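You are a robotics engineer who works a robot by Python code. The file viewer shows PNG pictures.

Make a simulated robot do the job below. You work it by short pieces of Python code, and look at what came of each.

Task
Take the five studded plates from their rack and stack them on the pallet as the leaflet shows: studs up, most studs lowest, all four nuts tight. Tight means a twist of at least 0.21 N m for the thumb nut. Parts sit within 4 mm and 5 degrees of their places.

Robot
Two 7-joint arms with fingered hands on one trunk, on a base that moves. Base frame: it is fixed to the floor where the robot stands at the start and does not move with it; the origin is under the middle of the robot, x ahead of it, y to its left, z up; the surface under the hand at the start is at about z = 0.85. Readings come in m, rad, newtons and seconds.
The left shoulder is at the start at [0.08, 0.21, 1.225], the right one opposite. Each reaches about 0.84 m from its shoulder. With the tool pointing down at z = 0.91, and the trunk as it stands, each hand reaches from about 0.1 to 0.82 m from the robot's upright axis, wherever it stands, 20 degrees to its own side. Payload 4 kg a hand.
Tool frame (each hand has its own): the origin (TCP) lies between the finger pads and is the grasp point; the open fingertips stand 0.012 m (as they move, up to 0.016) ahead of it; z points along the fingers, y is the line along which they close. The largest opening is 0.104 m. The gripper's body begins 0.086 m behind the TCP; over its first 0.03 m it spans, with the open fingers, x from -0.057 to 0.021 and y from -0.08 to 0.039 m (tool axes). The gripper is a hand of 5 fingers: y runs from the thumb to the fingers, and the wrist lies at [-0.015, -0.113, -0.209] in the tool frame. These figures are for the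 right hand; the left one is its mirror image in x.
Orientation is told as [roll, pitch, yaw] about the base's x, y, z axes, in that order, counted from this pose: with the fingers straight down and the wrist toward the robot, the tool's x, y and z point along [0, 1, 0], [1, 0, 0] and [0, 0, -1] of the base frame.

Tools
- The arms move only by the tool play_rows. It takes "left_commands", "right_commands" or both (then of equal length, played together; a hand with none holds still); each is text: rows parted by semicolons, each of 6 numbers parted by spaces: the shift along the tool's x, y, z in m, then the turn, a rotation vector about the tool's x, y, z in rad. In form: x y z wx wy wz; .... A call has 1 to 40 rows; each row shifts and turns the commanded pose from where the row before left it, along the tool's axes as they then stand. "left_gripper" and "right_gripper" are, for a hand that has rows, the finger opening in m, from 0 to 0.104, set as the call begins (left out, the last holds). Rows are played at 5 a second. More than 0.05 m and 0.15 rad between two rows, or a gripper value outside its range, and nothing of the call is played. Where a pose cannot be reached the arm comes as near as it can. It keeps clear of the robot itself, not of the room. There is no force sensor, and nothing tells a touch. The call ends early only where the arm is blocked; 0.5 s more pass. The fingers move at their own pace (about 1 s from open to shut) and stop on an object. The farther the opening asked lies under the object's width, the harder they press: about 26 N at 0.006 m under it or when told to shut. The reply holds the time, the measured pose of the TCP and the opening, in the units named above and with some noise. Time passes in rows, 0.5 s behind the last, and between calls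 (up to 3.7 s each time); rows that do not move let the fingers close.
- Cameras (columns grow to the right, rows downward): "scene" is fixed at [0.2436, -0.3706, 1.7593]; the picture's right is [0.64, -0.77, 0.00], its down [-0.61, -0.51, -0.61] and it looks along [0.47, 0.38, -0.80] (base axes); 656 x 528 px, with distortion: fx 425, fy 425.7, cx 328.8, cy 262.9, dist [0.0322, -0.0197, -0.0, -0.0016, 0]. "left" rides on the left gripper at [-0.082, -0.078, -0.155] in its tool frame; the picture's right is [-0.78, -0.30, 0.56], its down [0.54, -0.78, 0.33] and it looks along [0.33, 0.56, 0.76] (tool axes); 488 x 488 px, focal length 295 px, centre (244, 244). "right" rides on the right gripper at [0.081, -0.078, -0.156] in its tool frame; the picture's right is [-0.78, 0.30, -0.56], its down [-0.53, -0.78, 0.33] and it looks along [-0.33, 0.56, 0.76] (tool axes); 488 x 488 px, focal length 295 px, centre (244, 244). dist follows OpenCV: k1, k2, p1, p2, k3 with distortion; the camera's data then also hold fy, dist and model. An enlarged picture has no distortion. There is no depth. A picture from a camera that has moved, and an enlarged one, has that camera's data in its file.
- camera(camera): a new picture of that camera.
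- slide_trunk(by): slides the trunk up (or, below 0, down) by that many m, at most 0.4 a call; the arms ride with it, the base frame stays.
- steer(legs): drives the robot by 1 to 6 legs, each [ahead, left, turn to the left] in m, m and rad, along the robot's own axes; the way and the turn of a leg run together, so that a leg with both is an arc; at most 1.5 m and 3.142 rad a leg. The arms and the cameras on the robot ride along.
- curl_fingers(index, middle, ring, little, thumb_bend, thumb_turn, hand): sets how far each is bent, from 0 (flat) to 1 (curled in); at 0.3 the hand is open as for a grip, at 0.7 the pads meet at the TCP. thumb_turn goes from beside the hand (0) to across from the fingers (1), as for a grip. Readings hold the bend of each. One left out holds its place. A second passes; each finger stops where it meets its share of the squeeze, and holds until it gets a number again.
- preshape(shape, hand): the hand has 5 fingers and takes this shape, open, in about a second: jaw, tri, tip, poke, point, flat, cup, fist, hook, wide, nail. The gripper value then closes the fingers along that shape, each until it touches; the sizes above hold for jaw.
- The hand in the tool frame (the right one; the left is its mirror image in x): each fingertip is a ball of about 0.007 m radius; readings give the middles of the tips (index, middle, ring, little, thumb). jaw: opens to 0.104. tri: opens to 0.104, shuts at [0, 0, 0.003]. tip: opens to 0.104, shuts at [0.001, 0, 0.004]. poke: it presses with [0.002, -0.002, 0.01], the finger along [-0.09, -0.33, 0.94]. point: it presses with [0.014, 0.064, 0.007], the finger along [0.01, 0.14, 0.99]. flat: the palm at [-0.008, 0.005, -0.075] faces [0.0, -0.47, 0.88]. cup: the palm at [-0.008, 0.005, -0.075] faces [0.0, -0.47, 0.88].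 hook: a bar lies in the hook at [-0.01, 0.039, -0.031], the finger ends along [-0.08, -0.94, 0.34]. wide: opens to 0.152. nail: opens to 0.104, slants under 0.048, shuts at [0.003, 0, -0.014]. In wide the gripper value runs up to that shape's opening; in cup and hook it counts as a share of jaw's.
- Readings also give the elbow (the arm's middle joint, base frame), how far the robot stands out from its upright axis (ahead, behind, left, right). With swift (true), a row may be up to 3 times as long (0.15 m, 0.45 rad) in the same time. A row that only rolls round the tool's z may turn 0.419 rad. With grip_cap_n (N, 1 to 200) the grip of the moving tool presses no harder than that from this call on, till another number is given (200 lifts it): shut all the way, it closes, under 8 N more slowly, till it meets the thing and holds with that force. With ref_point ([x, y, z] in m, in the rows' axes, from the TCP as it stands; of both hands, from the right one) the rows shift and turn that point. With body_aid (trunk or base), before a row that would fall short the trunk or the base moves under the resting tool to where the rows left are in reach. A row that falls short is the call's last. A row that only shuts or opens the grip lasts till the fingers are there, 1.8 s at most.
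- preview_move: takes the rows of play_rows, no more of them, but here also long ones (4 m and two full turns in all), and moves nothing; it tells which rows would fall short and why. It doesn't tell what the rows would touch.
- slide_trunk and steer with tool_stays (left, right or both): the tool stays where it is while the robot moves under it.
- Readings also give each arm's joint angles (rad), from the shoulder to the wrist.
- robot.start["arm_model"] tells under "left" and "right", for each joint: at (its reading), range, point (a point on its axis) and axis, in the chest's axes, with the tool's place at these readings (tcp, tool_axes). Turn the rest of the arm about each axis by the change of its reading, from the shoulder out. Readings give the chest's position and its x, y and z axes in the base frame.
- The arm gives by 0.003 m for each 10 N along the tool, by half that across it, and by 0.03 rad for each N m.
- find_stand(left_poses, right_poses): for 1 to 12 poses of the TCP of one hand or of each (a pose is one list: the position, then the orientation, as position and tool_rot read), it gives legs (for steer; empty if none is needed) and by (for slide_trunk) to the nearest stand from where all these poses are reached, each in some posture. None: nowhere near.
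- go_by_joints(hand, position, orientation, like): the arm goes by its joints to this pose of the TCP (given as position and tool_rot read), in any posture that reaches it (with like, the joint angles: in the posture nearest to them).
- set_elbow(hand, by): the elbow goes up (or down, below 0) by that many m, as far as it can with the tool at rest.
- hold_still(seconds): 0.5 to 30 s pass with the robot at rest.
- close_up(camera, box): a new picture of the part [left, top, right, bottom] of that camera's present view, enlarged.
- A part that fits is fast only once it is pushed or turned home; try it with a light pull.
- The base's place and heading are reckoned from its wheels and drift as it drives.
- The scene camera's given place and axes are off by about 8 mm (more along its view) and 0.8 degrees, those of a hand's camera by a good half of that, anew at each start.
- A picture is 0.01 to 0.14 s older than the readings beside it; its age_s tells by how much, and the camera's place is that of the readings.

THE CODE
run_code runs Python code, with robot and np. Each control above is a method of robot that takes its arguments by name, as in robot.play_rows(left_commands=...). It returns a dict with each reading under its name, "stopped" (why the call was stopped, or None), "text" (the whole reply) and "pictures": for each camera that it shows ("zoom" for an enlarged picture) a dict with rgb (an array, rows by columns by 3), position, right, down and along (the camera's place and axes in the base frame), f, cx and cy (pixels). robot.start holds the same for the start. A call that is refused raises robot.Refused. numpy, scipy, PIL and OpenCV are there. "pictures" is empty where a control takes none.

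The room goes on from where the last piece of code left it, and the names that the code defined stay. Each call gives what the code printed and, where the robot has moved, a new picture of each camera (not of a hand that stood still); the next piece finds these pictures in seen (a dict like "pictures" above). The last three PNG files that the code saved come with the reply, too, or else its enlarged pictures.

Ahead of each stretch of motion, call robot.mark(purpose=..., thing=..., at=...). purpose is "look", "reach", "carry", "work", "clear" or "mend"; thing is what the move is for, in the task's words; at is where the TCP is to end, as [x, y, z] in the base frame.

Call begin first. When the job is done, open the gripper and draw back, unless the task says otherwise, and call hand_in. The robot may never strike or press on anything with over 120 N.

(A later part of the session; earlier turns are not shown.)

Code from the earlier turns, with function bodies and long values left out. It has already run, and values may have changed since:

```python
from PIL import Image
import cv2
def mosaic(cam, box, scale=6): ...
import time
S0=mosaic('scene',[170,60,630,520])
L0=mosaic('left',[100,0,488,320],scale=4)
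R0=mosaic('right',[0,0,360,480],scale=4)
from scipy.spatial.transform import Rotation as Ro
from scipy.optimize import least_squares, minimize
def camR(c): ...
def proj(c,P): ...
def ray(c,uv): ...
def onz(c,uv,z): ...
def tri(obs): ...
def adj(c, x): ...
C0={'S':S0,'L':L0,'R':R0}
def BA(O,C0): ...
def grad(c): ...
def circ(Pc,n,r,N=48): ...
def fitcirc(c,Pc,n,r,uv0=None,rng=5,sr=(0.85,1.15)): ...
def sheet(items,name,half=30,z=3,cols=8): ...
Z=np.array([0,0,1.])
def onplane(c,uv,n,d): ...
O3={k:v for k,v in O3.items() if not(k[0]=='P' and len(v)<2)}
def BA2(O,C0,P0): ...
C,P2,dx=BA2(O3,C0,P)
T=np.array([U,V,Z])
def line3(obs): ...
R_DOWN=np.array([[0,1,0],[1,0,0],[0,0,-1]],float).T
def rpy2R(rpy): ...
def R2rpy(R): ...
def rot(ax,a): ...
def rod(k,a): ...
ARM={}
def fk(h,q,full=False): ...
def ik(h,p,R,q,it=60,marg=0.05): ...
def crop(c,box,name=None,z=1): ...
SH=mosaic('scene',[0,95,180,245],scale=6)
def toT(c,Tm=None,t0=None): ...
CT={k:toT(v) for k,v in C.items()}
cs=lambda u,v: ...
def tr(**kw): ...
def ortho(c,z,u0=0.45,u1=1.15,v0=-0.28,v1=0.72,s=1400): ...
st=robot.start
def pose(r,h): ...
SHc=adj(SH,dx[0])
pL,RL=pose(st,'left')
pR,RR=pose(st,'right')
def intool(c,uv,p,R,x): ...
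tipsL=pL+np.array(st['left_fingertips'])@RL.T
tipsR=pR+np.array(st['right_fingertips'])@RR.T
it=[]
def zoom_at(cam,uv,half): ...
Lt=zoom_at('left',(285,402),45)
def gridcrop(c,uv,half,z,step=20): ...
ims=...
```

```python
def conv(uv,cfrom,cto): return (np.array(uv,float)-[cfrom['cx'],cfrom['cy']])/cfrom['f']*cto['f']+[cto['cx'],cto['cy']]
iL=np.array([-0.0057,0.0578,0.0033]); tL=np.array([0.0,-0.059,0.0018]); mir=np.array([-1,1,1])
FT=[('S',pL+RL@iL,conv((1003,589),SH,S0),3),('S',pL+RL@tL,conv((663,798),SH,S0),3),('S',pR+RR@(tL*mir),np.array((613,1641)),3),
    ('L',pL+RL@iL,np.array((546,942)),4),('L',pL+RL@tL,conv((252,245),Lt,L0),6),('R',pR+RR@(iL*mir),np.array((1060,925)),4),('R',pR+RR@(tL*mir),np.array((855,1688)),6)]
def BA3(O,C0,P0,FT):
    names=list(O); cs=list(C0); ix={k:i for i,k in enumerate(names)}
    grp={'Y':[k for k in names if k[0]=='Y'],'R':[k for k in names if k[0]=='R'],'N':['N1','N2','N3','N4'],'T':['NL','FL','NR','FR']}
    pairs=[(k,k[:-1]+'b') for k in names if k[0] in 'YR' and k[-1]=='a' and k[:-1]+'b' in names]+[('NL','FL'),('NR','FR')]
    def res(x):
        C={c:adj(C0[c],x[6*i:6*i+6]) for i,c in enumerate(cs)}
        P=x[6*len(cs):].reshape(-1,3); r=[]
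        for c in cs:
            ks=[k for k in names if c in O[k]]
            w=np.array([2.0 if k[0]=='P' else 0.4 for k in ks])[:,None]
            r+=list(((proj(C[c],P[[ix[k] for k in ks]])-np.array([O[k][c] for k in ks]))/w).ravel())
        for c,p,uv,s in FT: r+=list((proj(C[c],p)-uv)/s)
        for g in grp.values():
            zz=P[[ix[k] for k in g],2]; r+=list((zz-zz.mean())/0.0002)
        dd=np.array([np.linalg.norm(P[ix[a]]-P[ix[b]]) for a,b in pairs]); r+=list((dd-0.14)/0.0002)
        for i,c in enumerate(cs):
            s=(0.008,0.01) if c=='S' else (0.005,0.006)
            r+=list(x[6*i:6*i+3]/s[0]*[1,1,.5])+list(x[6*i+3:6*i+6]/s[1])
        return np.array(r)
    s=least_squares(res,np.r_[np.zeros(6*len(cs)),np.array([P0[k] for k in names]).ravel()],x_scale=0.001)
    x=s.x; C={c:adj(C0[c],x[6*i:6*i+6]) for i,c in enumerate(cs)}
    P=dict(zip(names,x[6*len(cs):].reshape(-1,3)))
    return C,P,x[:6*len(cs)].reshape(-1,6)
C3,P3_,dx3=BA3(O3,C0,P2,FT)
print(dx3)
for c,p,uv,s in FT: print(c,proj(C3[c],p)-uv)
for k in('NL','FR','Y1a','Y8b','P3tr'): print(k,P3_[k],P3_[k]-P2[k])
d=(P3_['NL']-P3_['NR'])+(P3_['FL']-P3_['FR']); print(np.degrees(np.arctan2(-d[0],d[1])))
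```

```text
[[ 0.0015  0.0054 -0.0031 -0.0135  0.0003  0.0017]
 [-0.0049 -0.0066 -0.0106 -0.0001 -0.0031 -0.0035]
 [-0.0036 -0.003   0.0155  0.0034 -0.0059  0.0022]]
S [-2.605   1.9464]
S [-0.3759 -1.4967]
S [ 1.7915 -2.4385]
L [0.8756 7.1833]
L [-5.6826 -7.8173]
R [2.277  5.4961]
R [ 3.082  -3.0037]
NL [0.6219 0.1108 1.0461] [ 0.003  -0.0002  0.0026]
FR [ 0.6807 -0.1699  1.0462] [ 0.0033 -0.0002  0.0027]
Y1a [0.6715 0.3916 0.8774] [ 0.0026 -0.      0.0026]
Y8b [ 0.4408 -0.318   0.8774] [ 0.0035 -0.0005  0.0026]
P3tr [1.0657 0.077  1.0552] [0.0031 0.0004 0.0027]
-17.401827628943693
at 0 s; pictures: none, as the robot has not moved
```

```python
SHc=adj(SH,dx3[0]); Ltc=adj(Lt,dx3[1])
def tt(obs):
    p=tri(obs); return RL.T@(p-pL),[np.round(proj(c,p)-uv,1).tolist() for c,uv in obs]
print('iDIP disc',tt([(SHc,np.array((989,577))),(C3['L'],np.array((543,917)))]))
print('iPIP disc',tt([(SHc,np.array((945,538))),(C3['L'],np.array((482,895)))]))
print('tIP disc',tt([(SHc,np.array((671,756))),(Ltc,np.array((219,152)))]))
print('mPIP',intool(SHc,(953,461),pL,RL,0.003),'mDIP',intool(SHc,(987,523),pL,RL,0.003))
for nm,uv,x in [('iMCP',(852,430),-0.016),('tCMC',(640,505),0),('tmid',(648,570),0),('tMCP',(645,655),0),('flange',(455,385),0.015),('cam',(465,535),-0.082)]:
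    print(nm,intool(SHc,uv,pL,RL,x))
# side ortho view of the hand on plane x=-0.005
yy,zz=np.meshgrid(np.arange(-0.14,0.09,0.00025),np.arange(-0.24,0.03,0.00025))
p=proj(SHc,pL+np.stack([np.full_like(yy,-0.005),yy,zz],-1)@RL.T).astype(np.float32)
im=cv2.remap(SH['rgb'],p[...,0],p[...,1],cv2.INTER_LINEAR); im=(255*(im/255.)**0.7).astype(np.uint8)
for y in np.arange(-0.12,0.09,0.02):
    X=int((y+0.14)*4000); cv2.line(im,(X,0),(X,im.shape[0]),(255,255,0),1); cv2.putText(im,f'{y:.2f}',(X+2,12),0,0.4,(255,0,0),1)
for z in np.arange(-0.22,0.03,0.02):
    Y=int((z+0.24)*4000); cv2.line(im,(0,Y),(im.shape[1],Y),(255,255,0),1); cv2.putText(im,f'{z:.2f}',(2,Y-2),0,0.4,(255,0,0),1)
Image.fromarray(im[400:]).save('c1.png')
Image.fromarray(robot.close_up(camera='scene',box=[300,0,656,286])['pictures']['zoom']['rgb']).save('c2.png')
```

```text
iDIP disc (array([-0.0141,  0.0526, -0.0116]), [[-0.0, 0.0], [-0.0, -0.0]])
iPIP disc (array([-0.0162,  0.0439, -0.0353]), [[-0.0, -0.4], [0.6, 0.3]])
tIP disc (array([-0.0106, -0.0538, -0.0186]), [[-0.6, 0.3], [-0.4, -2.1]])
mPIP [ 0.003   0.0636 -0.0408] mDIP [ 0.003   0.066  -0.0142]
iMCP [-0.016   0.0318 -0.0842]
tCMC [ 0.     -0.0242 -0.0866]
tmid [ 0.     -0.0308 -0.0675]
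tMCP [ 0.    -0.043 -0.044]
flange [ 0.015  -0.0456 -0.1334]
cam [-0.082  -0.084  -0.1669]
at 0 s; pictures: c1.png, c2.png
```

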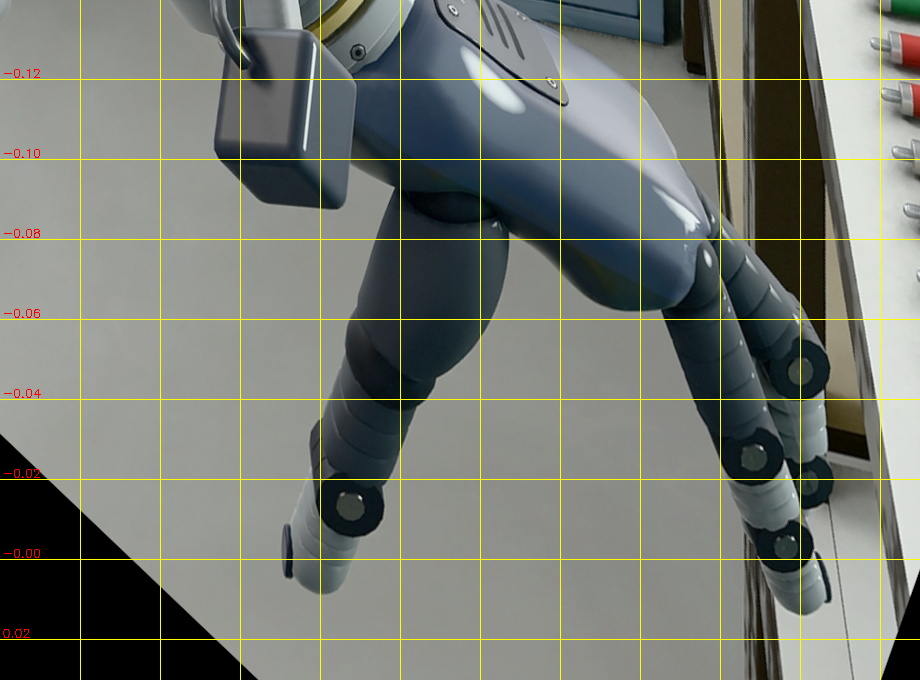

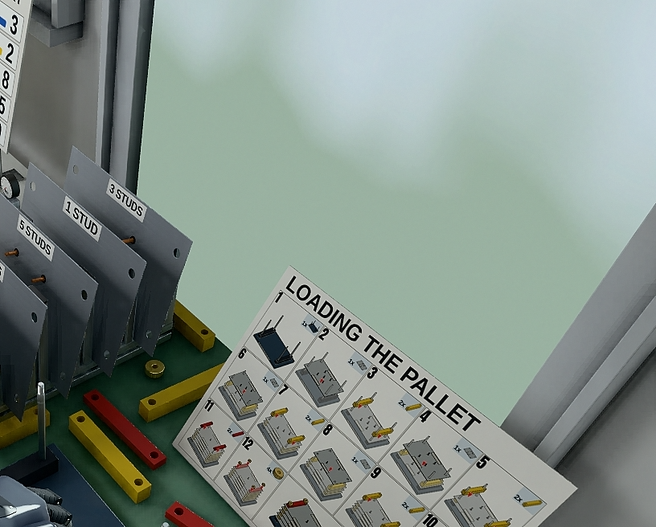

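```python
P2=P3_; C=C3
d=(P2['NL']-P2['NR'])+(P2['FL']-P2['FR']); th=np.arctan2(-d[0],d[1])
U=np.array([np.cos(th),np.sin(th),0]); V=np.array([-np.sin(th),np.cos(th),0]); T=np.array([U,V,Z])
PT={k:T@v for k,v in P2.items()}; CT={k:toT(v) for k,v in C.items()}
print({k:np.round(v,4).tolist() for k,v in PT.items()})
def vline(obs):
    A=[];b=[]
    for c,a,b_ in obs:
        n=np.cross(ray(c,a),ray(c,b_)); n/=np.linalg.norm(n); A.append(n[:2]); b.append(n@c['position']-n[2]*1.1)
    return np.linalg.solve(A,b)
print('window edge',vline([(CT['S'],(1240,10),(1220,280)),(CT['L'],(60,0),(270,230))]))
zb=zoom_at('scene',(235,485),44); zr=zoom_at('right',(44,444),44); zs=zoom_at('scene',(352,490),44)
Image.fromarray(np.hstack([(255*(zb['rgb'][:488]/255.)**.6).astype(np.uint8),(255*(zr['rgb']/255.)**.6).astype(np.uint8)])).save('c1.png')
Image.fromarray((255*(np.hstack([zs['rgb'][:488],zoom_at('right',(120,395),44)['rgb']])/255.)**.6).astype(np.uint8)).save('c2.png')
```

```text
{'NL': [0.5603, 0.2917, 1.0461], 'FL': [0.7004, 0.2917, 1.0462], 'NR': [0.5603, 0.0414, 1.0462], 'FR': [0.7004, 0.0415, 1.0462], 'Y1a': [0.5237, 0.5745, 0.8774], 'Y1b': [0.5237, 0.4345, 0.8774], 'Y2a': [0.6103, 0.3834, 0.8773], 'Y2b': [0.7503, 0.3831, 0.8774], 'Y3a': [0.7963, 0.3359, 0.8773], 'Y3b': [0.7979, 0.1959, 0.8774], 'Y4a': [0.9052, 0.3054, 0.8773], 'Y4b': [1.045, 0.2979, 0.8774], 'Y5b': [1.0692, 0.3799, 0.8774], 'Y7a': [0.6366, -0.0421, 0.8774], 'Y8a': [0.5157, -0.0317, 0.8774], 'R1a': [0.8467, 0.3703, 0.8634], 'R1b': [0.8536, 0.2305, 0.8634], 'R2a': [0.8213, 0.1329, 0.8635], 'N2': [0.9626, 0.3708, 0.8652], 'N3': [0.6939, -0.0546, 0.8651], 'N4': [0.7479, -0.1032, 0.8651], 'P4tr': [0.6734, 0.3889, 1.055], 'P2tr': [0.7536, 0.3898, 1.0549], 'P5tr': [0.8339, 0.3906, 1.0549], 'P1tr': [0.9138, 0.3914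, 1.055], 'P3tr': [0.9938, 0.3922, 1.0552], 'P4tl': [0.6713, 0.6399, 1.0543], 'P5tl': [0.8316, 0.6415, 1.0545], 'P2br': [0.7205, 0.3896, 0.9182], 'P5br': [0.8005, 0.3905, 0.9184], 'P1br': [0.8805, 0.3916, 0.9187], 'Y6a': [0.8252, -0.0586, 0.8774], 'Y6b': [0.8207, -0.1986, 0.8774], 'Y7b': [0.6056, -0.1786, 0.8774], 'Y8b': [0.5157, -0.1717, 0.8774], 'R2b': [0.857, -0.0024, 0.8634], 'N1': [0.534, 0.3833, 0.8651]}
window edge [1.16   0.6969]
at 0 s; pictures: c1.png, c2.png
```

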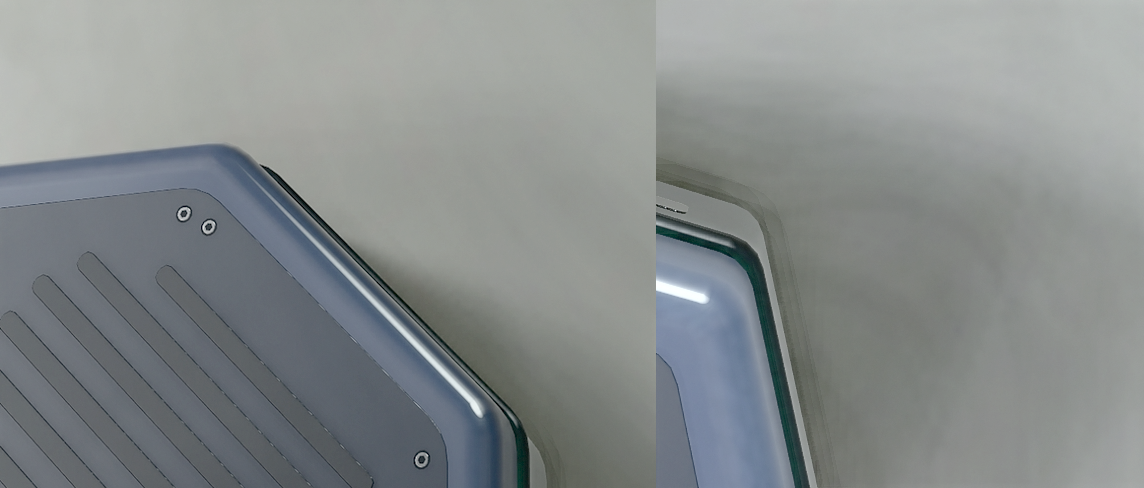

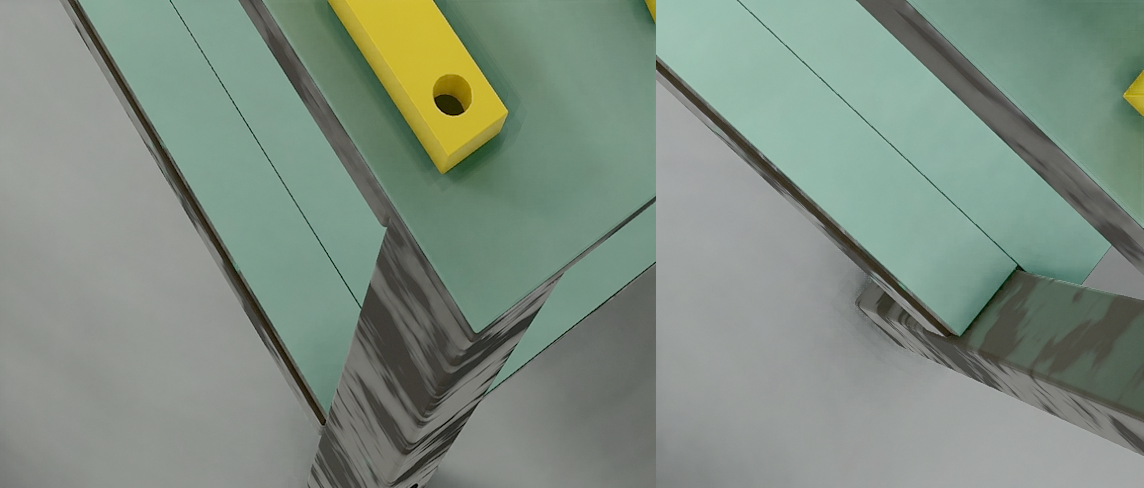

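```python
ZT=0.8494
def box(lo,hi): lo=np.array(lo,float);hi=np.array(hi,float); return ((lo+hi)/2,np.eye(3),(hi-lo)/2)
ENV={'table':box((0.486,-0.23,0.76),(1.097,0.685,ZT)),'table2':box((0.47,0.685,0.76),(1.1,1.6,ZT+0.03)),'wall':box((1.15,-1,0),(1.3,2,2)),
 'pallet':box((0.519,0.008,ZT),(0.742,0.325,ZT+0.02)),'blkL':box((0.542,0.278,ZT),(0.719,0.305,ZT+0.048)),'blkR':box((0.542,0.028,ZT),(0.719,0.055,ZT+0.048)),
 'railR':box((0.589,0.4135,ZT),(1.034,0.4555,ZT+0.04)),'railL':box((0.589,0.575,ZT),(1.034,0.618,ZT+0.04)),'railF':box((0.589,0.42,ZT),(0.632,0.61,ZT+0.04)),'railB':box((0.992,0.42,ZT),(1.034,0.61,ZT+0.04)),
 'chart':box((0.98,0.72,0.85),(1.1,1.1,1.4))}
for k in range(6):
    ENV[f'upR{k}']=box((0.592+0.08*k,0.4135+0.0008*k,ZT),(0.632+0.08*k,0.4535+0.0008*k,1.046))
    ENV[f'upL{k}']=box((0.591+0.08*k,0.575+0.0008*k,ZT),(0.631+0.08*k,0.615+0.0008*k,1.046))
for k in('NL','FL','NR','FR'):
    p=PT[k]; ENV['post'+k]=box((p[0]-.005,p[1]-.005,ZT),(p[0]+.005,p[1]+.005,p[2]))
a=np.array([0.895,0.028,ZT+0.003]); b=np.array([1.0457,0.028,1.114]); e=(b-a)/np.linalg.norm(b-a)
ENV['leaflet']=((a+b)/2+np.array([e[2],0,-e[0]])*0.01,np.array([e,[0,1,0],np.cross(e,[0,1,0])]).T,np.array([np.linalg.norm(b-a)/2,0.211,0.011]))
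LEAN=np.arctan2(0.0333,0.1365)
rackyaw=0.009
PL={}
for n,k in [(4,0),(2,1),(5,2),(1,3),(3,4)]:
    Rp=rot(Z,rackyaw)@rot([0,1,0],LEAN)   # columns: normal(back), width(left), up
    c=np.array([0.6734+0.0801*k,0.3889+0.00083*k,1.055])+Rp@np.array([0.0008,0.125,-0.07])
    PL[n]=(c,Rp); ENV[f'P{n}']=(c,Rp,np.array([0.001,0.143,0.1]))
PT['Y5a']=PT['Y5b']+[0,0.14,0]
BAR={}
for k in ['Y%d'%i for i in range(1,9)]+['R1','R2']:
    a,b=PT[k+'a'],PT[k+'b']; e=(a-b); e[2]=0; e/=np.linalg.norm(e); h=0.028 if k[0]=='Y' else 0.014
    c=(a+b)/2; c[2]=ZT+h/2; BAR[k]=(c,np.array([e,np.cross(Z,e),Z]).T,np.array([0.083,0.012,h/2])); ENV[k]=BAR[k]
for k in('N1','N2','N3','N4'):
    p=PT[k]; ENV[k]=box((p[0]-.015,p[1]-.015,ZT),(p[0]+.015,p[1]+.015,ZT+.016))
def caps(a,b,r0,r1=None,n=None):
    a=np.array(a,float);b=np.array(b,float); r1=r0 if r1 is None else r1
    n=n or max(2,int(np.linalg.norm(b-a)/(0.6*min(r0,r1)))+1); t=np.linspace(0,1,n)[:,None]
    return np.hstack([a+(b-a)*t,r0+(r1-r0)*t])
def handS(h,w):
    y=w/2+0.007; s=(0.104-w)/0.104; S=[]; lab=[]
    def add(nm,x): S.append(x); lab.extend([nm]*len(x))
    for nm,xm,xt,zt,bul in [('index',0.010,0.006,0.004,0.001+0.005*s),('middle',-0.008,-0.011,0.004,0.009+0.005*s),('ring',-0.026,-0.028,0.0,0.007+0.005*s),('little',-0.044,-0.043,-0.019+0.007*s,0.002+0.004*s)]:
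        m=np.array([xm,0.028,-0.08]); t=np.array([xt,y,zt]); pip=m+(t-m)*0.53+[0,bul,0]
        add(nm,caps(m,pip,0.0105,0.009)); add(nm,caps(pip,t,0.009,0.007))
    m=np.array([0,-0.022,-0.095]); t=np.array([0,-y,0.002]); mc=m+(t-m)*0.52+[0,-0.002-0.006*s,0]
    add('thumb',caps(m,m+(mc-m)*.6,0.018,0.018)); add('thumb',caps(m+(mc-m)*.6,mc,0.018,0.0125)); add('thumb',caps(mc,t,0.011,0.008))
    for x in(0.006,-0.017,-0.04):
        add('palm',caps((x,0.021,-0.081),(x*0.6-0.006,-0.035,-0.112),0.019,0.025))
    add('wrist',caps((-0.015,-0.05,-0.128),(-0.015,-0.075,-0.16),0.032,0.04)); add('wrist',caps((-0.015,-0.085,-0.172),(-0.015,-0.1135,-0.209),0.05,0.06))
    add('cam',caps((0.083,-0.083,-0.166),(0.04,-0.085,-0.165),0.025,0.015))
    S=np.vstack(S)
    if h=='left': S[:,0]*=-1
    return S,lab
def sdf(B,Pts):
    q=np.abs((Pts-B[0])@B[1])-B[2]; return np.linalg.norm(np.maximum(q,0),axis=1)+np.minimum(q.max(1),0)
def clear(Sw,lab,env,skip=(),top=3):
    out=[]
    for k,B in env.items():
        if k in skip: continue
        d=sdf(B,Sw[:,:3])-Sw[:,3]; i=d.argmin(); out.append((round(float(d[i]),4),k,lab[i]))
    return sorted(out)[:top]
def hclear(h,p,R,w,env=None,skip=(),top=3):
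    S,lab=handS(h,w); Sw=S.copy(); Sw[:,:3]=p+S[:,:3]@R.T
    return clear(Sw,lab,ENV if env is None else env,skip,top)
def Rt(yaw=0,pitch=0,roll=0):
    # yaw about vertical after pitch (+ = fingers back toward wrist side) and roll about tool y ; degrees
    return rot(Z,np.radians(yaw))@rot([1,0,0],np.radians(roll))@rot([0,1,0],np.radians(pitch))@R_DOWN
def without(*ks): return {k:v for k,v in ENV.items() if k not in ks}
for k,h,yaw in [('Y1','left',0),('Y8','right',0),('Y7','right',-13),('Y3','left',0),('Y6','left',-2),('Y4','left',-93),('Y4','left',87),('R1','left',3),('R2','left',15)]:
    c=BAR[k][0].copy(); c[2]=ZT+0.017
    R=Rt(yaw); p=c+R[:,0]*(0.006 if h=='right' else -0.006)
    print(k,h,yaw,hclear(h,p,R,0.044,skip=(k,'table'),top=5))
for h,yaw,v in [('left',-90,0.2917),('left',90,0.2917),('right',90,0.2917),('right',90,0.0415),('left',-90,0.0415)]:
    R=Rt(yaw); p=np.array([0.6303,v,ZT+0.048+0.018])+R[:,0]*(0.008 if h=='right' else -0.008)
    print('place',h,yaw,v,hclear(h,p,R,0.04,skip=('blkL','blkR'),top=5))
```

```text
Y1 left 0 [(0.0186, 'railF', 'middle'), (0.0387, 'upL0', 'little'), (0.0404, 'railL', 'little'), (0.0404, 'railR', 'index'), (0.0423, 'upR0', 'palm')]
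Y8 right 0 [(0.047, 'Y7', 'ring'), (0.0895, 'pallet', 'index'), (0.1068, 'blkR', 'index'), (0.107, 'postNR', 'cam'), (0.1239, 'N3', 'middle')]
Y7 right -13 [(0.0164, 'postNR', 'cam'), (0.0368, 'N3', 'index'), (0.0567, 'Y8', 'thumb'), (0.0723, 'N4', 'middle'), (0.0974, 'pallet', 'thumb')]
Y3 left 0 [(-0.0365, 'postFL', 'wrist'), (0.0054, 'R1', 'middle'), (0.0175, 'pallet', 'thumb'), (0.0361, 'P4', 'wrist'), (0.0397, 'blkL', 'thumb')]
Y6 left -2 [(0.0262, 'N4', 'thumb'), (0.0358, 'leaflet', 'middle'), (0.0699, 'R2', 'little'), (0.095, 'postFR', 'wrist'), (0.0976, 'N3', 'thumb')]
Y4 left -93 [(-0.0519, 'P3', 'wrist'), (-0.0304, 'upR5', 'wrist'), (-0.0179, 'P1', 'cam'), (-0.0119, 'upR4', 'wrist'), (0.0075, 'upR3', 'cam')]
Y4 left 87 [(-0.02, 'leaflet', 'cam'), (0.0157, 'N2', 'middle'), (0.0238, 'P3', 'ring'), (0.0518, 'P1', 'palm'), (0.0634, 'railR', 'middle')]
R1 left 3 [(-0.0169, 'postFL', 'wrist'), (0.0008, 'Y4', 'middle'), (0.0033, 'Y3', 'thumb'), (0.0116, 'P2', 'wrist'), (0.0226, 'P1', 'palm')]
R2 left 15 [(-0.0236, 'postFR', 'wrist'), (0.0187, 'leaflet', 'index'), (0.0618, 'pallet', 'thumb'), (0.0802, 'blkR', 'thumb'), (0.0815, 'Y3', 'little')]
place left -90 0.2917 [(-0.0073, 'P4', 'wrist'), (0.0056, 'upR0', 'wrist'), (0.0152, 'postFL', 'palm'), (0.0158, 'upR1', 'wrist'), (0.0327, 'postNL', 'palm')]
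place left 90 0.2917 [(0.0151, 'postNL', 'palm'), (0.0328, 'postFL', 'palm'), (0.0346, 'P4', 'middle'), (0.035, 'pallet', 'index'), (0.055, 'table', 'index')]
place right 90 0.2917 [(0.0152, 'postFL', 'palm'), (0.0324, 'P4', 'ring'), (0.0327, 'postNL', 'palm'), (0.035, 'pallet', 'index'), (0.055, 'table', 'index')]
place right 90 0.0415 [(0.0152, 'postFR', 'palm'), (0.0327, 'postNR', 'palm'), (0.035, 'pallet', 'index'), (0.047, 'Y7', 'thumb'), (0.055, 'table', 'index')]
place left -90 0.0415 [(0.0152, 'postFR', 'palm'), (0.0327, 'postNR', 'palm'), (0.035, 'pallet', 'index'), (0.0468, 'Y7', 'middle'), (0.055, 'table', 'index')]
at 0 s; pictures: none, as the robot has not moved
```

```python
_old=handS
def handS(h,w):
    y=w/2+0.007; s=(0.104-w)/0.104; S=[]; lab=[]
    def add(nm,x): S.append(x); lab.extend([nm]*len(x))
    for nm,xm,xt,zt,bul in [('index',0.010,0.006,0.004,0.001+0.005*s),('middle',-0.008,-0.011,0.004,0.009+0.005*s),('ring',-0.026,-0.028,0.0,0.007+0.005*s),('little',-0.044,-0.043,-0.019+0.007*s,0.002+0.004*s)]:
        m=np.array([xm,0.028,-0.08]); t=np.array([xt,y,zt]); pip=m+(t-m)*0.53+[0,bul,0]
        add(nm,caps(m,pip,0.0105,0.009)); add(nm,caps(pip,t,0.009,0.007))
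    m=np.array([0,-0.022,-0.095]); t=np.array([0,-y,0.002]); mc=m+(t-m)*0.52+[0,-0.002-0.006*s,0]
    add('thumb',caps(m,m+(mc-m)*.6,0.018,0.018)); add('thumb',caps(m+(mc-m)*.6,mc,0.018,0.0125)); add('thumb',caps(mc,t,0.011,0.008))
    for x in(0.005,-0.017,-0.039):
        add('palm',caps((x,0.021,-0.081),(x*0.55-0.007,-0.035,-0.112),0.019,0.024))
    add('wrist',caps((-0.015,-0.05,-0.125),(-0.015,-0.065,-0.145),0.029,0.031)); add('wrist',caps((-0.015,-0.082,-0.168),(-0.015,-0.1135,-0.209),0.043,0.05))
    add('cam',caps((0.083,-0.083,-0.166),(0.04,-0.085,-0.165),0.021,0.013))
    S=np.vstack(S)
    if h=='left': S[:,0]*=-1
    return S,lab
def armS(pts):
    return np.vstack([caps(pts[1],pts[3],0.052,0.05),caps(pts[3],pts[5],0.048,0.043)])
Sfull=robot.close_up(camera='scene',box=[0,90,420,528])['pictures']['zoom']; Sf=adj(Sfull,dx3[0])
im=cv2.resize(Sf['rgb'],None,fx=2,fy=2,interpolation=cv2.INTER_CUBIC)
for h,(p,R) in(('left',(pL,RL)),('right',(pR,RR))):
    S,lab=handS(h,0.104); Sw=S.copy(); Sw[:,:3]=p+S[:,:3]@R.T
    pf,Rf,pts,_=fk(h,st[h+'_joint angles'],True); pts=pts+(p-pf)
    Sw=np.vstack([Sw,armS(pts)])
    m=np.zeros(im.shape[:2],np.uint8)
    for s in Sw:
        cv2.fillPoly(m,[(proj(Sf,circ(s[:3],s[:3]-Sf['position'],s[3],20))*2).astype(np.int32)],255)
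    cv2.drawContours(im,cv2.findContours(m,cv2.RETR_LIST,cv2.CHAIN_APPROX_NONE)[0],-1,(255,0,255),1)
Image.fromarray(im).save('c1.png')
```

```text
at 0 s; pictures: c1.png
```

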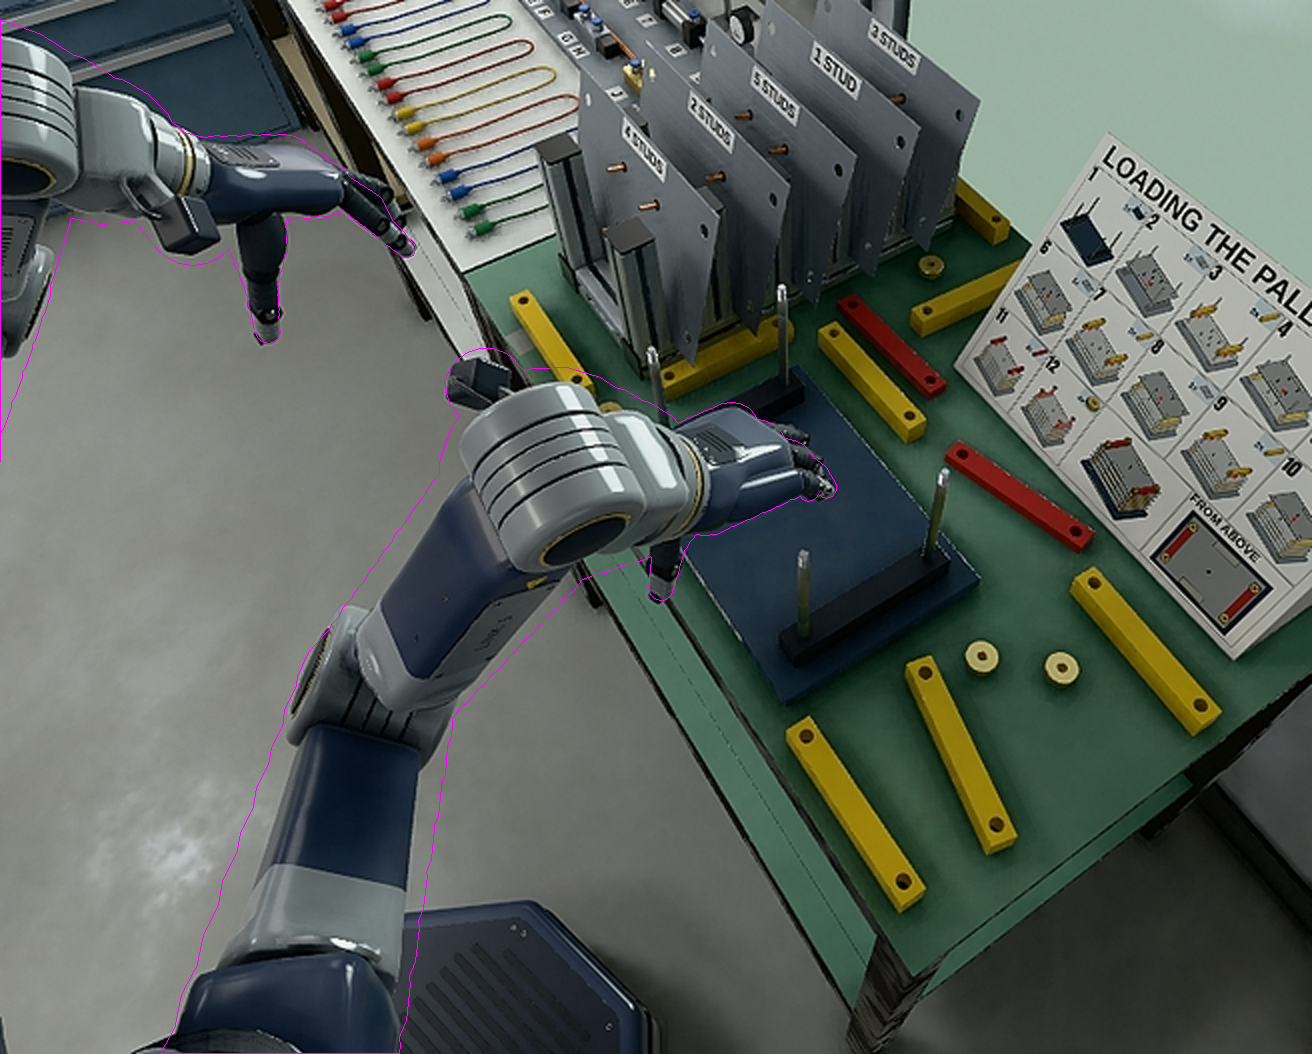

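```python
def Ry_(a):
    a=np.atleast_1d(a); c,s=np.cos(a),np.sin(a); o=np.zeros_like(a); return np.stack([np.stack([c,o,s],-1),np.stack([o,o+1,o],-1),np.stack([-s,o,c],-1)],-2)
R0T=np.array([[0,1,0],[0.7987,0,-0.6018],[-0.6018,0,-0.7987]]).T
SHO={'left':np.array([0.0769+0.0017,0.2085+0.0023,0.0]),'right':np.array([0.0769+0.0017,-0.2115+0.0023,0.0])}
WT={'left':np.array([0.015,-0.1135,-0.2092]),'right':np.array([-0.015,-0.1135,-0.2092])}
LIM=ARM['left']['lim']
def zyz(M,sg):
    # M=Rz(a)Ry(-b)Rz(c), sign of b = sg
    b=sg*np.arccos(M[:,2,2].clip(-1,1)); k=-sg
    return np.arctan2(k*M[:,1,2],k*M[:,0,2]),b,np.arctan2(k*M[:,2,1],-k*M[:,2,0])
def aik(h,p,R,n=72):
    s=1 if h=='left' else -1
    W=p+R@WT[h]-SHO[h]; d=np.linalg.norm(W); Lk=np.hypot(0.02,0.3)
    if d>2*Lk-1e-4: return np.zeros((0,7)),np.zeros((0,3))
    q4=2*np.arccos(d/2/Lk)-2*np.arctan2(0.02,0.3)
    e=np.array([-0.02,0,-0.3]); w0=e+Ry_(-q4)[0]@np.array([0.02,0,-0.3])
    A=Ro.align_vectors([W/d],[w0/d])[0]
    R3=(Ro.from_rotvec(np.linspace(-np.pi,np.pi,n,endpoint=False)[:,None]*W/d)*A).as_matrix()
    R4=R3@Ry_(-q4)[0]; M=R4.transpose(0,2,1)@R@R0T.T
    Q=[];E=[]
    for s1 in(1,-1):
        a,b,c=zyz(R3,s1)
        for s2 in(1,-1):
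            a2,b2,c2=zyz(M,s2)
            Q.append(np.stack([s*a,b,s*c,np.full(n,q4),s*a2,b2,s*c2],1)); E.append(SHO[h]+R3@e)
    Q=np.vstack(Q);E=np.vstack(E); ok=((Q>LIM[:,0])&(Q<LIM[:,1])).all(1)
    return Q[ok],E[ok]
ch=np.array([0.0025,0.0008,1.2245])
for h,(p,R) in(('left',(pL,RL)),('right',(pR,RR))):
    LIM0=LIM.copy(); LIM=LIM+[-.05,.05]; Q,E=aik(h,p-ch,R,720); LIM=LIM0
    i=np.abs(Q-st[h+'_joint angles']).sum(1).argmin(); print(Q[i],E[i]+ch,st[h+'_elbow'])
TRUNK=box((-0.14,-0.14,-0.22),(0.11,0.14,0.12))
def evalpose(h,p,R,stand,zs,env=None,n=48,ret=False):
    ub,vb,hd=stand; Rb=rot(Z,np.radians(hd)); best=(-9,)
    for zc in zs:
        o=np.array([ub,vb,zc]); pc=Rb.T@(p-o); Rc=Rb.T@R
        Q,E=aik(h,pc,Rc,n)
        if not len(Q): continue
        W=pc+Rc@WT[h]
        mg=np.minimum(Q-LIM[:,0],LIM[:,1]-Q).min(1)
        t=np.linspace(0,1,5)[None,:,None]; F=E[:,None]*(1-t)+W*t
        F=np.concatenate([F,(SHO[h]*0.4+E*0.6)[:,None]],1)
        cl=(sdf(TRUNK,F.reshape(-1,3))-0.045).reshape(len(Q),-1).min(1)
        Fw=F.reshape(-1,3)@Rb.T+o
        for B in env: cl=np.minimum(cl,(sdf(B,Fw)-0.045).reshape(len(Q),-1).min(1))
        sc_=np.minimum(mg,cl*10+0.1); i=sc_.argmax()
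        if sc_[i]>best[0]: best=(sc_[i],zc,Q[i],E[i]@Rb.T+o,(sc_>0.1).sum()/n)
    return best
RPL=Rt(180,90)
def rackgrip(n,depth=0.028,pitch=None):
    c,Rp=PL[n]; return c+Rp[:,2]*(0.1-depth),Rt(0.5,np.degrees(LEAN) if pitch is None else pitch)
def gripbar(k,h,yaw,pitch=0,roll=0,off=0,zg=0.016):
    R=Rt(yaw,pitch,roll); c=BAR[k][0].copy(); c[2]=ZT+zg
    return c+Rt(yaw)[:,0]*off,R
KEY=[('P3','left',*rackgrip(3,pitch=8)),('P4','left',*rackgrip(4)),
 ('plHi','left',np.array([0.555,0.1665,1.07]),RPL),('plLo','left',np.array([0.555,0.1665,0.90]),RPL),
 ('Y1','left',*gripbar('Y1','left',0)),('Y3','left',*gripbar('Y3','left',0,15)),('Y4','left',*gripbar('Y4','left',87,0,-15)),
 ('Y5','left',*gripbar('Y5','left',0,0,30,-0.06)),('Y2','left',*gripbar('Y2','left',-90,0,35,-0.075)),
 ('Y6L','left',*gripbar('Y6','left',-2)),('Y6R','right',*gripbar('Y6','right',-2)),('Y7','right',*gripbar('Y7','right',-13)),('Y8','right',*gripbar('Y8','right',0)),
 ('LL','left',np.array([0.63,0.29,0.94]),Rt(-90)),('LLhi','left',np.array([0.63,0.29,1.08]),Rt(-90)),('LR','left',np.array([0.63,0.04,1.08]),Rt(-90)),
 ('RL','right',np.array([0.63,0.29,0.915]),Rt(90)),('RLhi','right',np.array([0.63,0.29,1.08]),Rt(90)),('RR','right',np.array([0.63,0.04,0.915]),Rt(90)),
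 ('R2R','right',*gripbar('R2','right',15,0,15)),('N2','left',np.array([0.9626,0.3708,0.86]),Rt(30))]
ob=[ENV['table'],box((0.59,0.41,0.8),(1.034,0.62,1.046)),ENV['postNL'],ENV['postFL'],ENV['postNR'],ENV['postFR']]
print(' '*22+' '.join(f'{k[0]:>5}' for k in KEY))
for hd,ub in[(0,0.203),(-15,0.186),(-25,0.184),(-35,0.19),(-45,0.203)]:
  for vb in(0.15,0.22,0.3,0.37):
    print(f'{hd:4d} {ub:.3f} {vb:.2f}       ',' '.join(f'{evalpose(h,p,R,(ub,vb,hd),[1.15,1.25,1.35,1.45],ob,24)[0]:5.2f}' for k,h,p,R in KEY))
```

```text
[ 0.885   1.5232 -0.7089  1.9408  1.2524 -2.0056  0.7811] [0.2603 0.4512 1.1951] [0.2614, 0.4505, 1.1954]
[-0.8116  1.2359  0.6103  1.8441 -0.9057 -2.0105 -0.4308] [0.2641 0.0011 1.1104] [0.2614, -0.0007, 1.1097]
                         P3    P4  plHi  plLo    Y1    Y3    Y4    Y5    Y2   Y6L   Y6R    Y7    Y8    LL  LLhi    LR    RL  RLhi    RR   R2R    N2
   0 0.203 0.15        -9.00  0.71  0.22  0.59  0.68  0.28 -9.00 -9.00  0.57 -9.00  1.02  0.82  0.61  0.68  0.82  1.01  0.85  1.07  0.91  0.46  0.34
   0 0.203 0.22        -9.00  0.69  0.22  0.49  0.61  0.28 -9.00 -9.00  0.57 -9.00  1.02  0.73  0.64  0.68  0.89  1.08  0.91  0.96  0.86  0.46  0.22
   0 0.203 0.30        -9.00  0.78  0.23  0.46  0.67  0.28 -9.00 -9.00  0.57 -9.00  0.91  0.68  0.65  0.68  0.97  0.91  0.91  0.97  0.80  0.46 -9.00
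   0 0.203 0.37        -9.00  0.73  0.35  0.36  0.74  0.28 -9.00 -9.00  0.57 -9.00  0.83  0.70  0.73  0.68  0.96  0.56  0.97  0.88  0.73  0.46 -9.00
 -15 0.186 0.15        -9.00  0.67  0.19  0.69  0.52  0.28 -9.00 -9.00  0.57  0.06  0.92  0.95  0.73  0.54  0.52  0.98  0.73  0.83  0.91  0.46  0.48
 -15 0.186 0.22        -9.00  0.69  0.31  0.55  0.51  0.28 -9.00 -9.00  0.57 -9.00  0.85  0.88  0.83  0.68  0.68  1.04  0.85  0.97  0.85  0.46  0.43
 -15 0.186 0.30         0.08  0.63  0.30  0.40  0.50  0.28 -9.00 -9.00  0.57 -9.00  0.65  0.88  0.73  0.68  0.89  1.05  0.83  0.98  0.79  0.46  0.39
 -15 0.186 0.37         0.12  0.67  0.39  0.48  0.60  0.28 -9.00 -9.00  0.57 -9.00  0.33  0.88  0.63  0.68  0.92  0.88  0.90  0.95  0.70  0.42  0.20
 -25 0.184 0.15        -9.00  0.64  0.12  0.76  0.45  0.28  0.43 -9.00  0.57  0.58  0.65  1.04  0.59  0.55  0.37  0.90  0.63  0.72  0.83  0.25  0.51
 -25 0.184 0.22         0.26  0.62  0.24  0.59  0.37  0.28  0.17 -9.00  0.57 -9.00  0.54  1.03  0.63  0.49  0.44  0.97  0.72  0.82  0.79  0.26  0.51
 -25 0.184 0.30         0.46  0.65  0.30  0.48  0.43  0.28 -9.00 -9.00  0.57 -9.00  0.24  1.08  0.65  0.67  0.63  1.08  0.77  0.92  0.73  0.08  0.51
 -25 0.184 0.37         0.51  0.53  0.31  0.43  0.48  0.28 -9.00 -9.00  0.57 -9.00 -9.00  1.00  0.81  0.68  0.82  0.97  0.82  0.90  0.66 -9.00  0.42
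 -35 0.190 0.15         0.16  0.60  0.13  0.77  0.51  0.28  0.67  0.24  0.51  0.68  0.31  1.01  0.80  0.61  0.41  0.67  0.52  0.51  0.81 -9.00  0.51
 -35 0.190 0.22         0.51  0.58  0.20  0.59  0.28  0.28  0.62  0.21  0.50  0.45  0.07  1.00  0.93  0.68  0.47  0.88  0.63  0.72  0.75 -9.00  0.51
 -35 0.190 0.30         0.70  0.61  0.32  0.48  0.28  0.28  0.34 -9.00  0.56 -9.00 -9.00  1.03  0.99  0.68  0.49  0.99  0.79  0.78  0.66 -9.00  0.51
 -35 0.190 0.37         0.74  0.56  0.28  0.47  0.37  0.28 -9.00 -9.00  0.57 -9.00 -9.00  1.11  0.97  0.61  0.57  1.12  0.80  0.77  0.49 -9.00  0.51
 -45 0.203 0.15         0.36  0.59  0.11  0.70  0.57  0.28  0.73  0.59  0.45  0.69 -9.00  0.96  0.90  0.57  0.34  0.52  0.34  0.33  0.67 -9.00  0.51
 -45 0.203 0.22         0.64  0.58  0.13  0.65  0.29  0.28  0.74  0.61  0.41  0.67 -9.00  1.00  0.93  0.61  0.37  0.63  0.59  0.59  0.61 -9.00  0.51
 -45 0.203 0.30         0.81  0.54  0.24  0.51  0.15  0.28  0.65  0.45  0.40  0.19 -9.00  1.12  1.03  0.68  0.54  0.90  0.62  0.71  0.52 -9.00  0.51
 -45 0.203 0.37         0.82  0.49  0.26  0.49  0.23  0.28  0.49  0.30  0.50 -9.00 -9.00  0.96  1.08  0.68  0.57  1.02  0.67  0.72  0.28 -9.00  0.51
at 0 s; pictures: none, as the robot has not moved
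```

```python
zbc=adj(zb,dx3[0]); zrc=adj(zr,dx3[2])
for z in(0.15,0.2,0.25):
    a=[onz(zbc,uv,z)[:2] for uv in[(0,165),(225,141),(503,418),(503,487)]]
    print(z,np.round(a,3).tolist(),np.degrees(np.arctan2(*(a[0]-a[1])[::-1])),np.degrees(np.arctan2(*(a[3]-a[2])[::-1])))
print('inner panel corner',tri([(zbc,(444,442)),(zrc,(14,360))]))
for z in(0.02,0.06,0.1):
    a=[onz(zrc,uv,z)[:2] for uv in[(0,180),(103,210),(160,487)]]; print(z,np.round(a,3).tolist(),np.degrees(np.arctan2(*(a[2]-a[1])[::-1])))
zs_=[1.1,1.15,1.2,1.25,1.3,1.35,1.4,1.45]
KEY2=KEY+[('P3up','left',rackgrip(3,pitch=8)[0]+[0,0,0.21],Rt(0,5)),('P5','left',*rackgrip(5)),('P5up','left',rackgrip(5)[0]+[0.02,0,0.21],Rt(0,13)),('P4up','left',rackgrip(4)[0]+[0.02,0,0.21],Rt(0,13)),('P4up0','left',rackgrip(4)[0]+[0.0,0,0.21],Rt(0,0)),('flip','left',np.array([0.62,0.3,1.27]),Rt(-90,45)),('flip2','left',np.array([0.62,0.3,1.27]),Rt(90,45))]
stand=(0.195,0.24,-40)
print('      ',zs_)
for k,h,p,R in KEY2:
    print(f'{k:6}',' '.join(f'{evalpose(h,p,R,stand,[z],ob,48)[0]:5.2f}' for z in zs_))
```

```text
0.15 [[0.156, 0.221], [0.247, 0.13], [0.248, -0.092], [0.225, -0.115]] 135.0788250425488 -135.4831046585872
0.2 [[0.159, 0.202], [0.246, 0.115], [0.248, -0.101], [0.226, -0.123]] 135.0788250425488 -135.48310465858717
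0.25 [[0.161, 0.184], [0.246, 0.099], [0.248, -0.11], [0.226, -0.131]] 135.07882504254877 -135.4831046585872
inner panel corner [ 0.2215 -0.0935  0.2468]
0.02 [[0.249, -0.051], [0.249, -0.105], [0.147, -0.207]] -135.24181991142524
0.06 [[0.254, -0.051], [0.255, -0.103], [0.155, -0.202]] -135.24181991142524
0.1 [[0.259, -0.05], [0.26, -0.101], [0.163, -0.196]] -135.2418199114252
       [1.1, 1.15, 1.2, 1.25, 1.3, 1.35, 1.4, 1.45]
P3      0.38  0.53  0.59  0.66  0.66  0.62  0.55  0.41
P4      0.12  0.25  0.32  0.40  0.48  0.57  0.62  0.59
plHi   -0.54 -0.64  0.08  0.19  0.24  0.17  0.12  0.22
plLo    0.22  0.21  0.14  0.13  0.33  0.55  0.59  0.64
Y1      0.14  0.18  0.27  0.21  0.19  0.13  0.13  0.23
Y3      0.28  0.28  0.28  0.28  0.28  0.28  0.28  0.28
Y4      0.56  0.70  0.65  0.52  0.31 -9.00 -9.00 -9.00
Y5      0.38  0.42  0.29 -9.00 -9.00 -9.00 -9.00 -9.00
Y2      0.20  0.25  0.24  0.21  0.29  0.32  0.38  0.46
Y6L     0.44  0.52  0.43  0.26 -9.00 -9.00 -9.00 -9.00
Y6R    -9.00 -9.00 -9.00 -9.00 -9.00 -9.00 -9.00 -9.00
Y7      0.79  0.88  0.98  1.03  1.11  1.06  0.88  0.63
Y8      0.67  0.70  0.76  0.85  0.96  1.00  0.96  0.96
LL      0.08  0.17  0.29  0.40  0.47  0.54  0.60  0.68
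LLhi    0.19  0.19  0.17  0.14  0.26  0.31  0.40  0.50
LR      0.41  0.53  0.62  0.70  0.69  0.71  0.76  0.83
RL      0.52  0.61  0.67  0.59  0.46  0.23 -9.00 -9.00
RLhi    0.36  0.45  0.54  0.63  0.71  0.68  0.62  0.50
RR      0.53  0.62  0.67  0.67  0.56  0.37 -9.00 -9.00
R2R    -9.00 -9.00 -9.00 -9.00 -9.00 -9.00 -9.00 -9.00
N2      0.45  0.51  0.51  0.51  0.51  0.51  0.46 -9.00
P3up   -9.00 -9.00 -9.00  0.24  0.46  0.55  0.58  0.65
P5      0.28  0.35  0.41  0.53  0.59  0.69  0.77  0.83
P5up   -9.00  0.08  0.16  0.24  0.28  0.35  0.41  0.52
P4up   -9.00 -9.00 -9.00  0.06  0.13  0.24  0.31  0.38
P4up0  -9.00 -9.00 -9.00  0.01  0.12  0.21  0.28  0.32
flip   -9.00 -9.00 -9.00  0.05  0.14  0.23  0.33  0.43
flip2  -9.00 -9.00 -9.00  0.02  0.07  0.15  0.21  0.31
at 0 s; pictures: none, as the robot has not moved
```

```python
from scipy.interpolate import PchipInterpolator
def track(h,poses,stand,zc,q,cen=0.0):
    ub,vb,hd=stand; Rb=rot(Z,np.radians(hd)); o=np.array([ub,vb,zc])+Rb@np.array([0.0017,0.0023,0]); out=[]; q=np.array(q,float)
    mid=LIM.mean(1); half=(LIM[:,1]-LIM[:,0])/2
    for p,R in poses:
        pc=Rb.T@(p-o); Rc=Rb.T@R
        if cen:
            pc_,Rc_,pts,axs=fk(h,q,True); J=np.vstack([np.cross(axs,pc_-pts).T,0.3*axs.T]); n=np.linalg.svd(J)[2][-1]
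            x=(q-mid)/half; g=x**5/half; q=q-n*np.clip(cen*(n@g),-0.08,0.08)
        q,e=ik(h,pc,Rc,q,marg=0.0); pts=fk(h,q,True)[2]@Rb.T+o
        out.append((q.copy(),e,pts))
    return out
def flip_path(n,sgn,via,N=30,depth=0.028,pitch=None,zend=1.085):
    p0,R0=rackgrip(n,depth,pitch); p0p=np.degrees(LEAN) if pitch is None else pitch
    up=PL[n][1][:,2]*0.5+Z*0.5; p1=p0+up*0.215
    lift=[(p0+(p1-p0)*t,R0) for t in np.linspace(0,1,8)]
    pe=np.array([0.5303+depth,0.1665,zend])
    ts=np.linspace(0,1,N); P_=PchipInterpolator([0,.5,1],[p1,via[:3],pe])(ts)
    pit=PchipInterpolator([0,.5,1],[p0p,via[3],90])(ts); yaw=sgn*180*ts
    fl=[(P_[i],Rt(yaw[i],pit[i])) for i in range(N)]
    dn=[(pe*[1,1,0]+[0,0,z],RPL) for z in np.linspace(zend,0.9,8)]
    return lift+fl+dn
def dp_margin(h,poses,stand,zc,n=72):
    ub,vb,hd=stand; Rb=rot(Z,np.radians(hd)); o=np.array([ub,vb,zc]); prev=None; hist=[]
    for p,R in poses:
        pc=Rb.T@(p-o); Rc=Rb.T@R; Q,E=aik(h,pc,Rc,n)
        if not len(Q): return -9,None
        mg=np.minimum(Q-LIM[:,0],LIM[:,1]-Q).min(1); W=pc+Rc@WT[h]
        cl=np.minimum(sdf(TRUNK,E),sdf(TRUNK,(E+W)/2))-0.045; cl=np.minimum(cl,(E[:,2]+zc-1.09-0.045)+np.maximum(0,0.5-(E@Rb.T+o)[:,0]))
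        mg=np.minimum(mg,cl*10+0.1)
        if prev is None: val=mg; bp=None
        else:
            D=np.abs(Q[:,None]-prev[0][None]).max(2); Vv=np.where(D<0.45,prev[1][None]-D*1e-3,-9); bp=Vv.argmax(1); val=np.minimum(mg,Vv.max(1))
        prev=(Q,val); hist.append((Q,bp,E@Rb.T+o))
    i=val.argmax(); best=val[i]; path=[]
    for Q,bp,E in hist[::-1]:
        path.append(np.r_[Q[i],E[i]]); i=bp[i] if bp is not None else i
    return best,np.array(path[::-1])
for stand in[(0.195,0.28,-30),(0.195,0.33,-25),(0.15,0.3,-20),(0.195,0.24,-40)]:
  for sgn in(-1,1):
    print(stand,sgn,[ (zc,[round(dp_margin('left',flip_path(n,sgn,np.array([0.72,0.3,1.24,45]),pitch=8 if n==3 else None),stand,zc)[0],2) for n in(5,4,3)]) for zc in(1.3,1.38,1.45)])
b,pa=dp_margin('left',flip_path(5,-1,np.array([0.72,0.3,1.24,45])),(0.195,0.28,-30),1.38); print(pa[::3].round(2))
```

```text
(0.195, 0.28, -30) -1 [(1.3, [np.float64(0.11), np.float64(0.09), -9]), (1.38, [np.float64(0.22), np.float64(0.11), np.float64(0.22)]), (1.45, [np.float64(0.22), np.float64(0.11), np.float64(0.22)])]
(0.195, 0.28, -30) 1 [(1.3, [np.float64(0.14), np.float64(0.08), -9]), (1.38, [np.float64(0.15), np.float64(-1.1), np.float64(-1.1)]), (1.45, [np.float64(0.19), np.float64(-1.13), np.float64(-1.13)])]
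(0.195, 0.33, -25) -1 [(1.3, [np.float64(0.12), np.float64(0.13), -9]), (1.38, [np.float64(0.26), np.float64(0.26), np.float64(0.16)]), (1.45, [np.float64(0.29), np.float64(0.28), np.float64(0.29)])]
(0.195, 0.33, -25) 1 [(1.3, [np.float64(0.14), np.float64(0.12), -9]), (1.38, [np.float64(0.27), np.float64(0.26), np.float64(-0.95)]), (1.45, [np.float64(0.29), np.float64(0.28), np.float64(-0.94)])]
(0.15, 0.3, -20) -1 [(1.3, [np.float64(0.14), np.float64(0.15), -9]), (1.38, [np.float64(0.28), np.float64(0.28), -9]), (1.45, [np.float64(0.33), np.float64(0.33), -9])]
(0.15, 0.3, -20) 1 [(1.3, [np.float64(0.12), np.float64(0.14), -9]), (1.38, [np.float64(0.21), np.float64(0.24), -9]), (1.45, [np.float64(0.24), np.float64(0.24), -9])]
(0.195, 0.24, -40) -1 [(1.3, [np.float64(0.1), np.float64(-9.0), -9]), (1.38, [np.float64(0.12), np.float64(-9.0), np.float64(0.12)]), (1.45, [np.float64(0.12), np.float64(0.05), np.float64(0.12)])]
(0.195, 0.24, -40) 1 [(1.3, [-9, -9, -9]), (1.38, [-9, np.float64(-9.0), -9]), (1.45, [np.float64(-9.0), np.float64(-9.0), np.float64(-9.0)])]
[[ 1.37  0.86 -0.98  1.42  0.64 -1.5   0.2   0.5   0.6   1.18]
 [ 1.4   1.2  -1.11  1.42  0.95 -1.56  0.35  0.53  0.65  1.26]
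 [ 1.4   1.56 -1.23  1.33  1.3  -1.53  0.41  0.55  0.67  1.37]
 [ 1.38  1.71 -1.31  1.28  1.51 -1.51  0.33  0.55  0.66  1.42]
 [ 1.3   1.73 -1.33  1.3   1.63 -1.57  0.12  0.57  0.64  1.42]
 [ 1.18  1.79 -1.42  1.32  1.76 -1.6  -0.06  0.59  0.62  1.44]
 [ 1.04  1.85 -1.51  1.35  1.84 -1.64 -0.22  0.61  0.58  1.46]
 [ 0.87  1.83 -1.53  1.41  1.8  -1.72 -0.33  0.63  0.54  1.46]
 [ 0.7   1.87 -1.62  1.5   1.79 -1.74 -0.43  0.65  0.49  1.47]
 [ 0.5   1.88 -1.73  1.61  1.72 -1.72 -0.48  0.65  0.44  1.47]
 [ 0.28  1.85 -1.86  1.73  1.58 -1.71 -0.47  0.65  0.37  1.47]
 [ 0.    1.81 -2.08  1.83  1.41 -1.66 -0.39  0.63  0.29  1.46]
 [-0.27  1.65 -2.28  1.86  1.16 -1.7  -0.27  0.59  0.22  1.42]
 [-0.3   1.43 -2.31  1.8   0.93 -1.79 -0.27  0.58  0.21  1.35]
 [-0.25  1.14 -2.31  1.57  0.67 -1.78 -0.35  0.58  0.24  1.27]
 [-0.28  0.93 -2.31  1.28  0.52 -1.66 -0.39  0.55  0.26  1.21]]
at 0 s; pictures: none, as the robot has not moved
```

```python
def rows_from(p,R,poses):
    rows=[]
    for p2,R2 in poses:
        rows.append(np.r_[R.T@(p2-p),Ro.from_matrix(R.T@R2).as_rotvec()]); p,R=p2,R2
    return rows
def rtext(rows): return '; '.join(' '.join(f'{x:.6f}' for x in r) for r in rows)
def vprev(h,poses,stand,zc):
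    ub,vb,hd=stand; Rb=rot(Z,np.radians(hd)); ps=[(Rb.T@(p-[ub,vb,0])+[0,0,1.2245-zc],Rb.T@R) for p,R in poses]
    p,R=pose(st,h); r=robot.preview_move(**{h+'_commands':rtext(rows_from(p,R,ps))})
    return r['text'].split('\n')[0][:230]
t=time.time()
for stand in[(0.195,0.28,-30),(0.195,0.33,-25),(0.13,0.25,-18),(0.17,0.2,-5)]:
  for sgn in(-1,1):
    ps=flip_path(5,sgn,np.array([0.72,0.3,1.24,45]),N=13); ps=[ps[0],ps[7]]+ps[9:21]+[ps[-1]]
    print(stand,sgn,vprev('left',ps,stand,1.42))
print(time.time()-t)
```

```text
(0.195, 0.28, -30) -1 left hand would fall short: row 12, 13, 14, 15 (row 12: the arm would meet the other arm; short by 0.014 m and 0.087 rad; another posture of the arm reaches the last pose; with body_aid the robot looks for a place from which the r
(0.195, 0.28, -30) 1 left hand would fall short: row 10, 11, 12, 13, 14, 15 (row 10: joint 6, 7 at its end (1 is at the shoulder); short by 0.035 m and 0.244 rad; another posture of the arm reaches the last pose; with body_aid the robot looks for a pl
(0.195, 0.33, -25) -1 left hand would fall short: row 13, 14, 15 (row 13: the arm would meet the other arm; short by 0.048 m and 0.314 rad; another posture of the arm reaches the last pose; with body_aid the robot looks for a place from which the rows 
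(0.195, 0.33, -25) 1 left hand would fall short: row 9, 10, 11, 12, 13, 14, 15 (row 9: joint 6, 7 at its end (1 is at the shoulder); short by 0.004 m and 0.017 rad; another posture of the arm reaches the last pose; with body_aid the robot looks for a 
(0.13, 0.25, -18) -1 left hand would fall short: row 13, 14, 15 (row 13: the arm would meet the other arm; short by 0.038 m and 0.244 rad; another posture of the arm reaches the last pose; with body_aid the robot looks for a place from which the rows 
(0.13, 0.25, -18) 1 left hand would fall short: row 13, 14, 15 (row 13: the arm would meet the other arm; short by 0.032 m and 0.209 rad; another posture of the arm reaches the last pose; with body_aid the robot looks for a place from which the rows 
(0.17, 0.2, -5) -1 left hand would fall short: row 12, 13, 14, 15 (row 12: the arm would meet the other arm; short by 0.029 m and 0.175 rad; another posture of the arm reaches the last pose; with body_aid the robot looks for a place from which the r
(0.17, 0.2, -5) 1 left hand would fall short: row 12, 13, 14, 15 (row 12: the arm would meet the other arm; short by 0.004 m and 0.017 rad; another posture of the arm reaches the last pose; with body_aid the robot looks for a place from which the r
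12.26961636543274
at 0 s; pictures: scene
```

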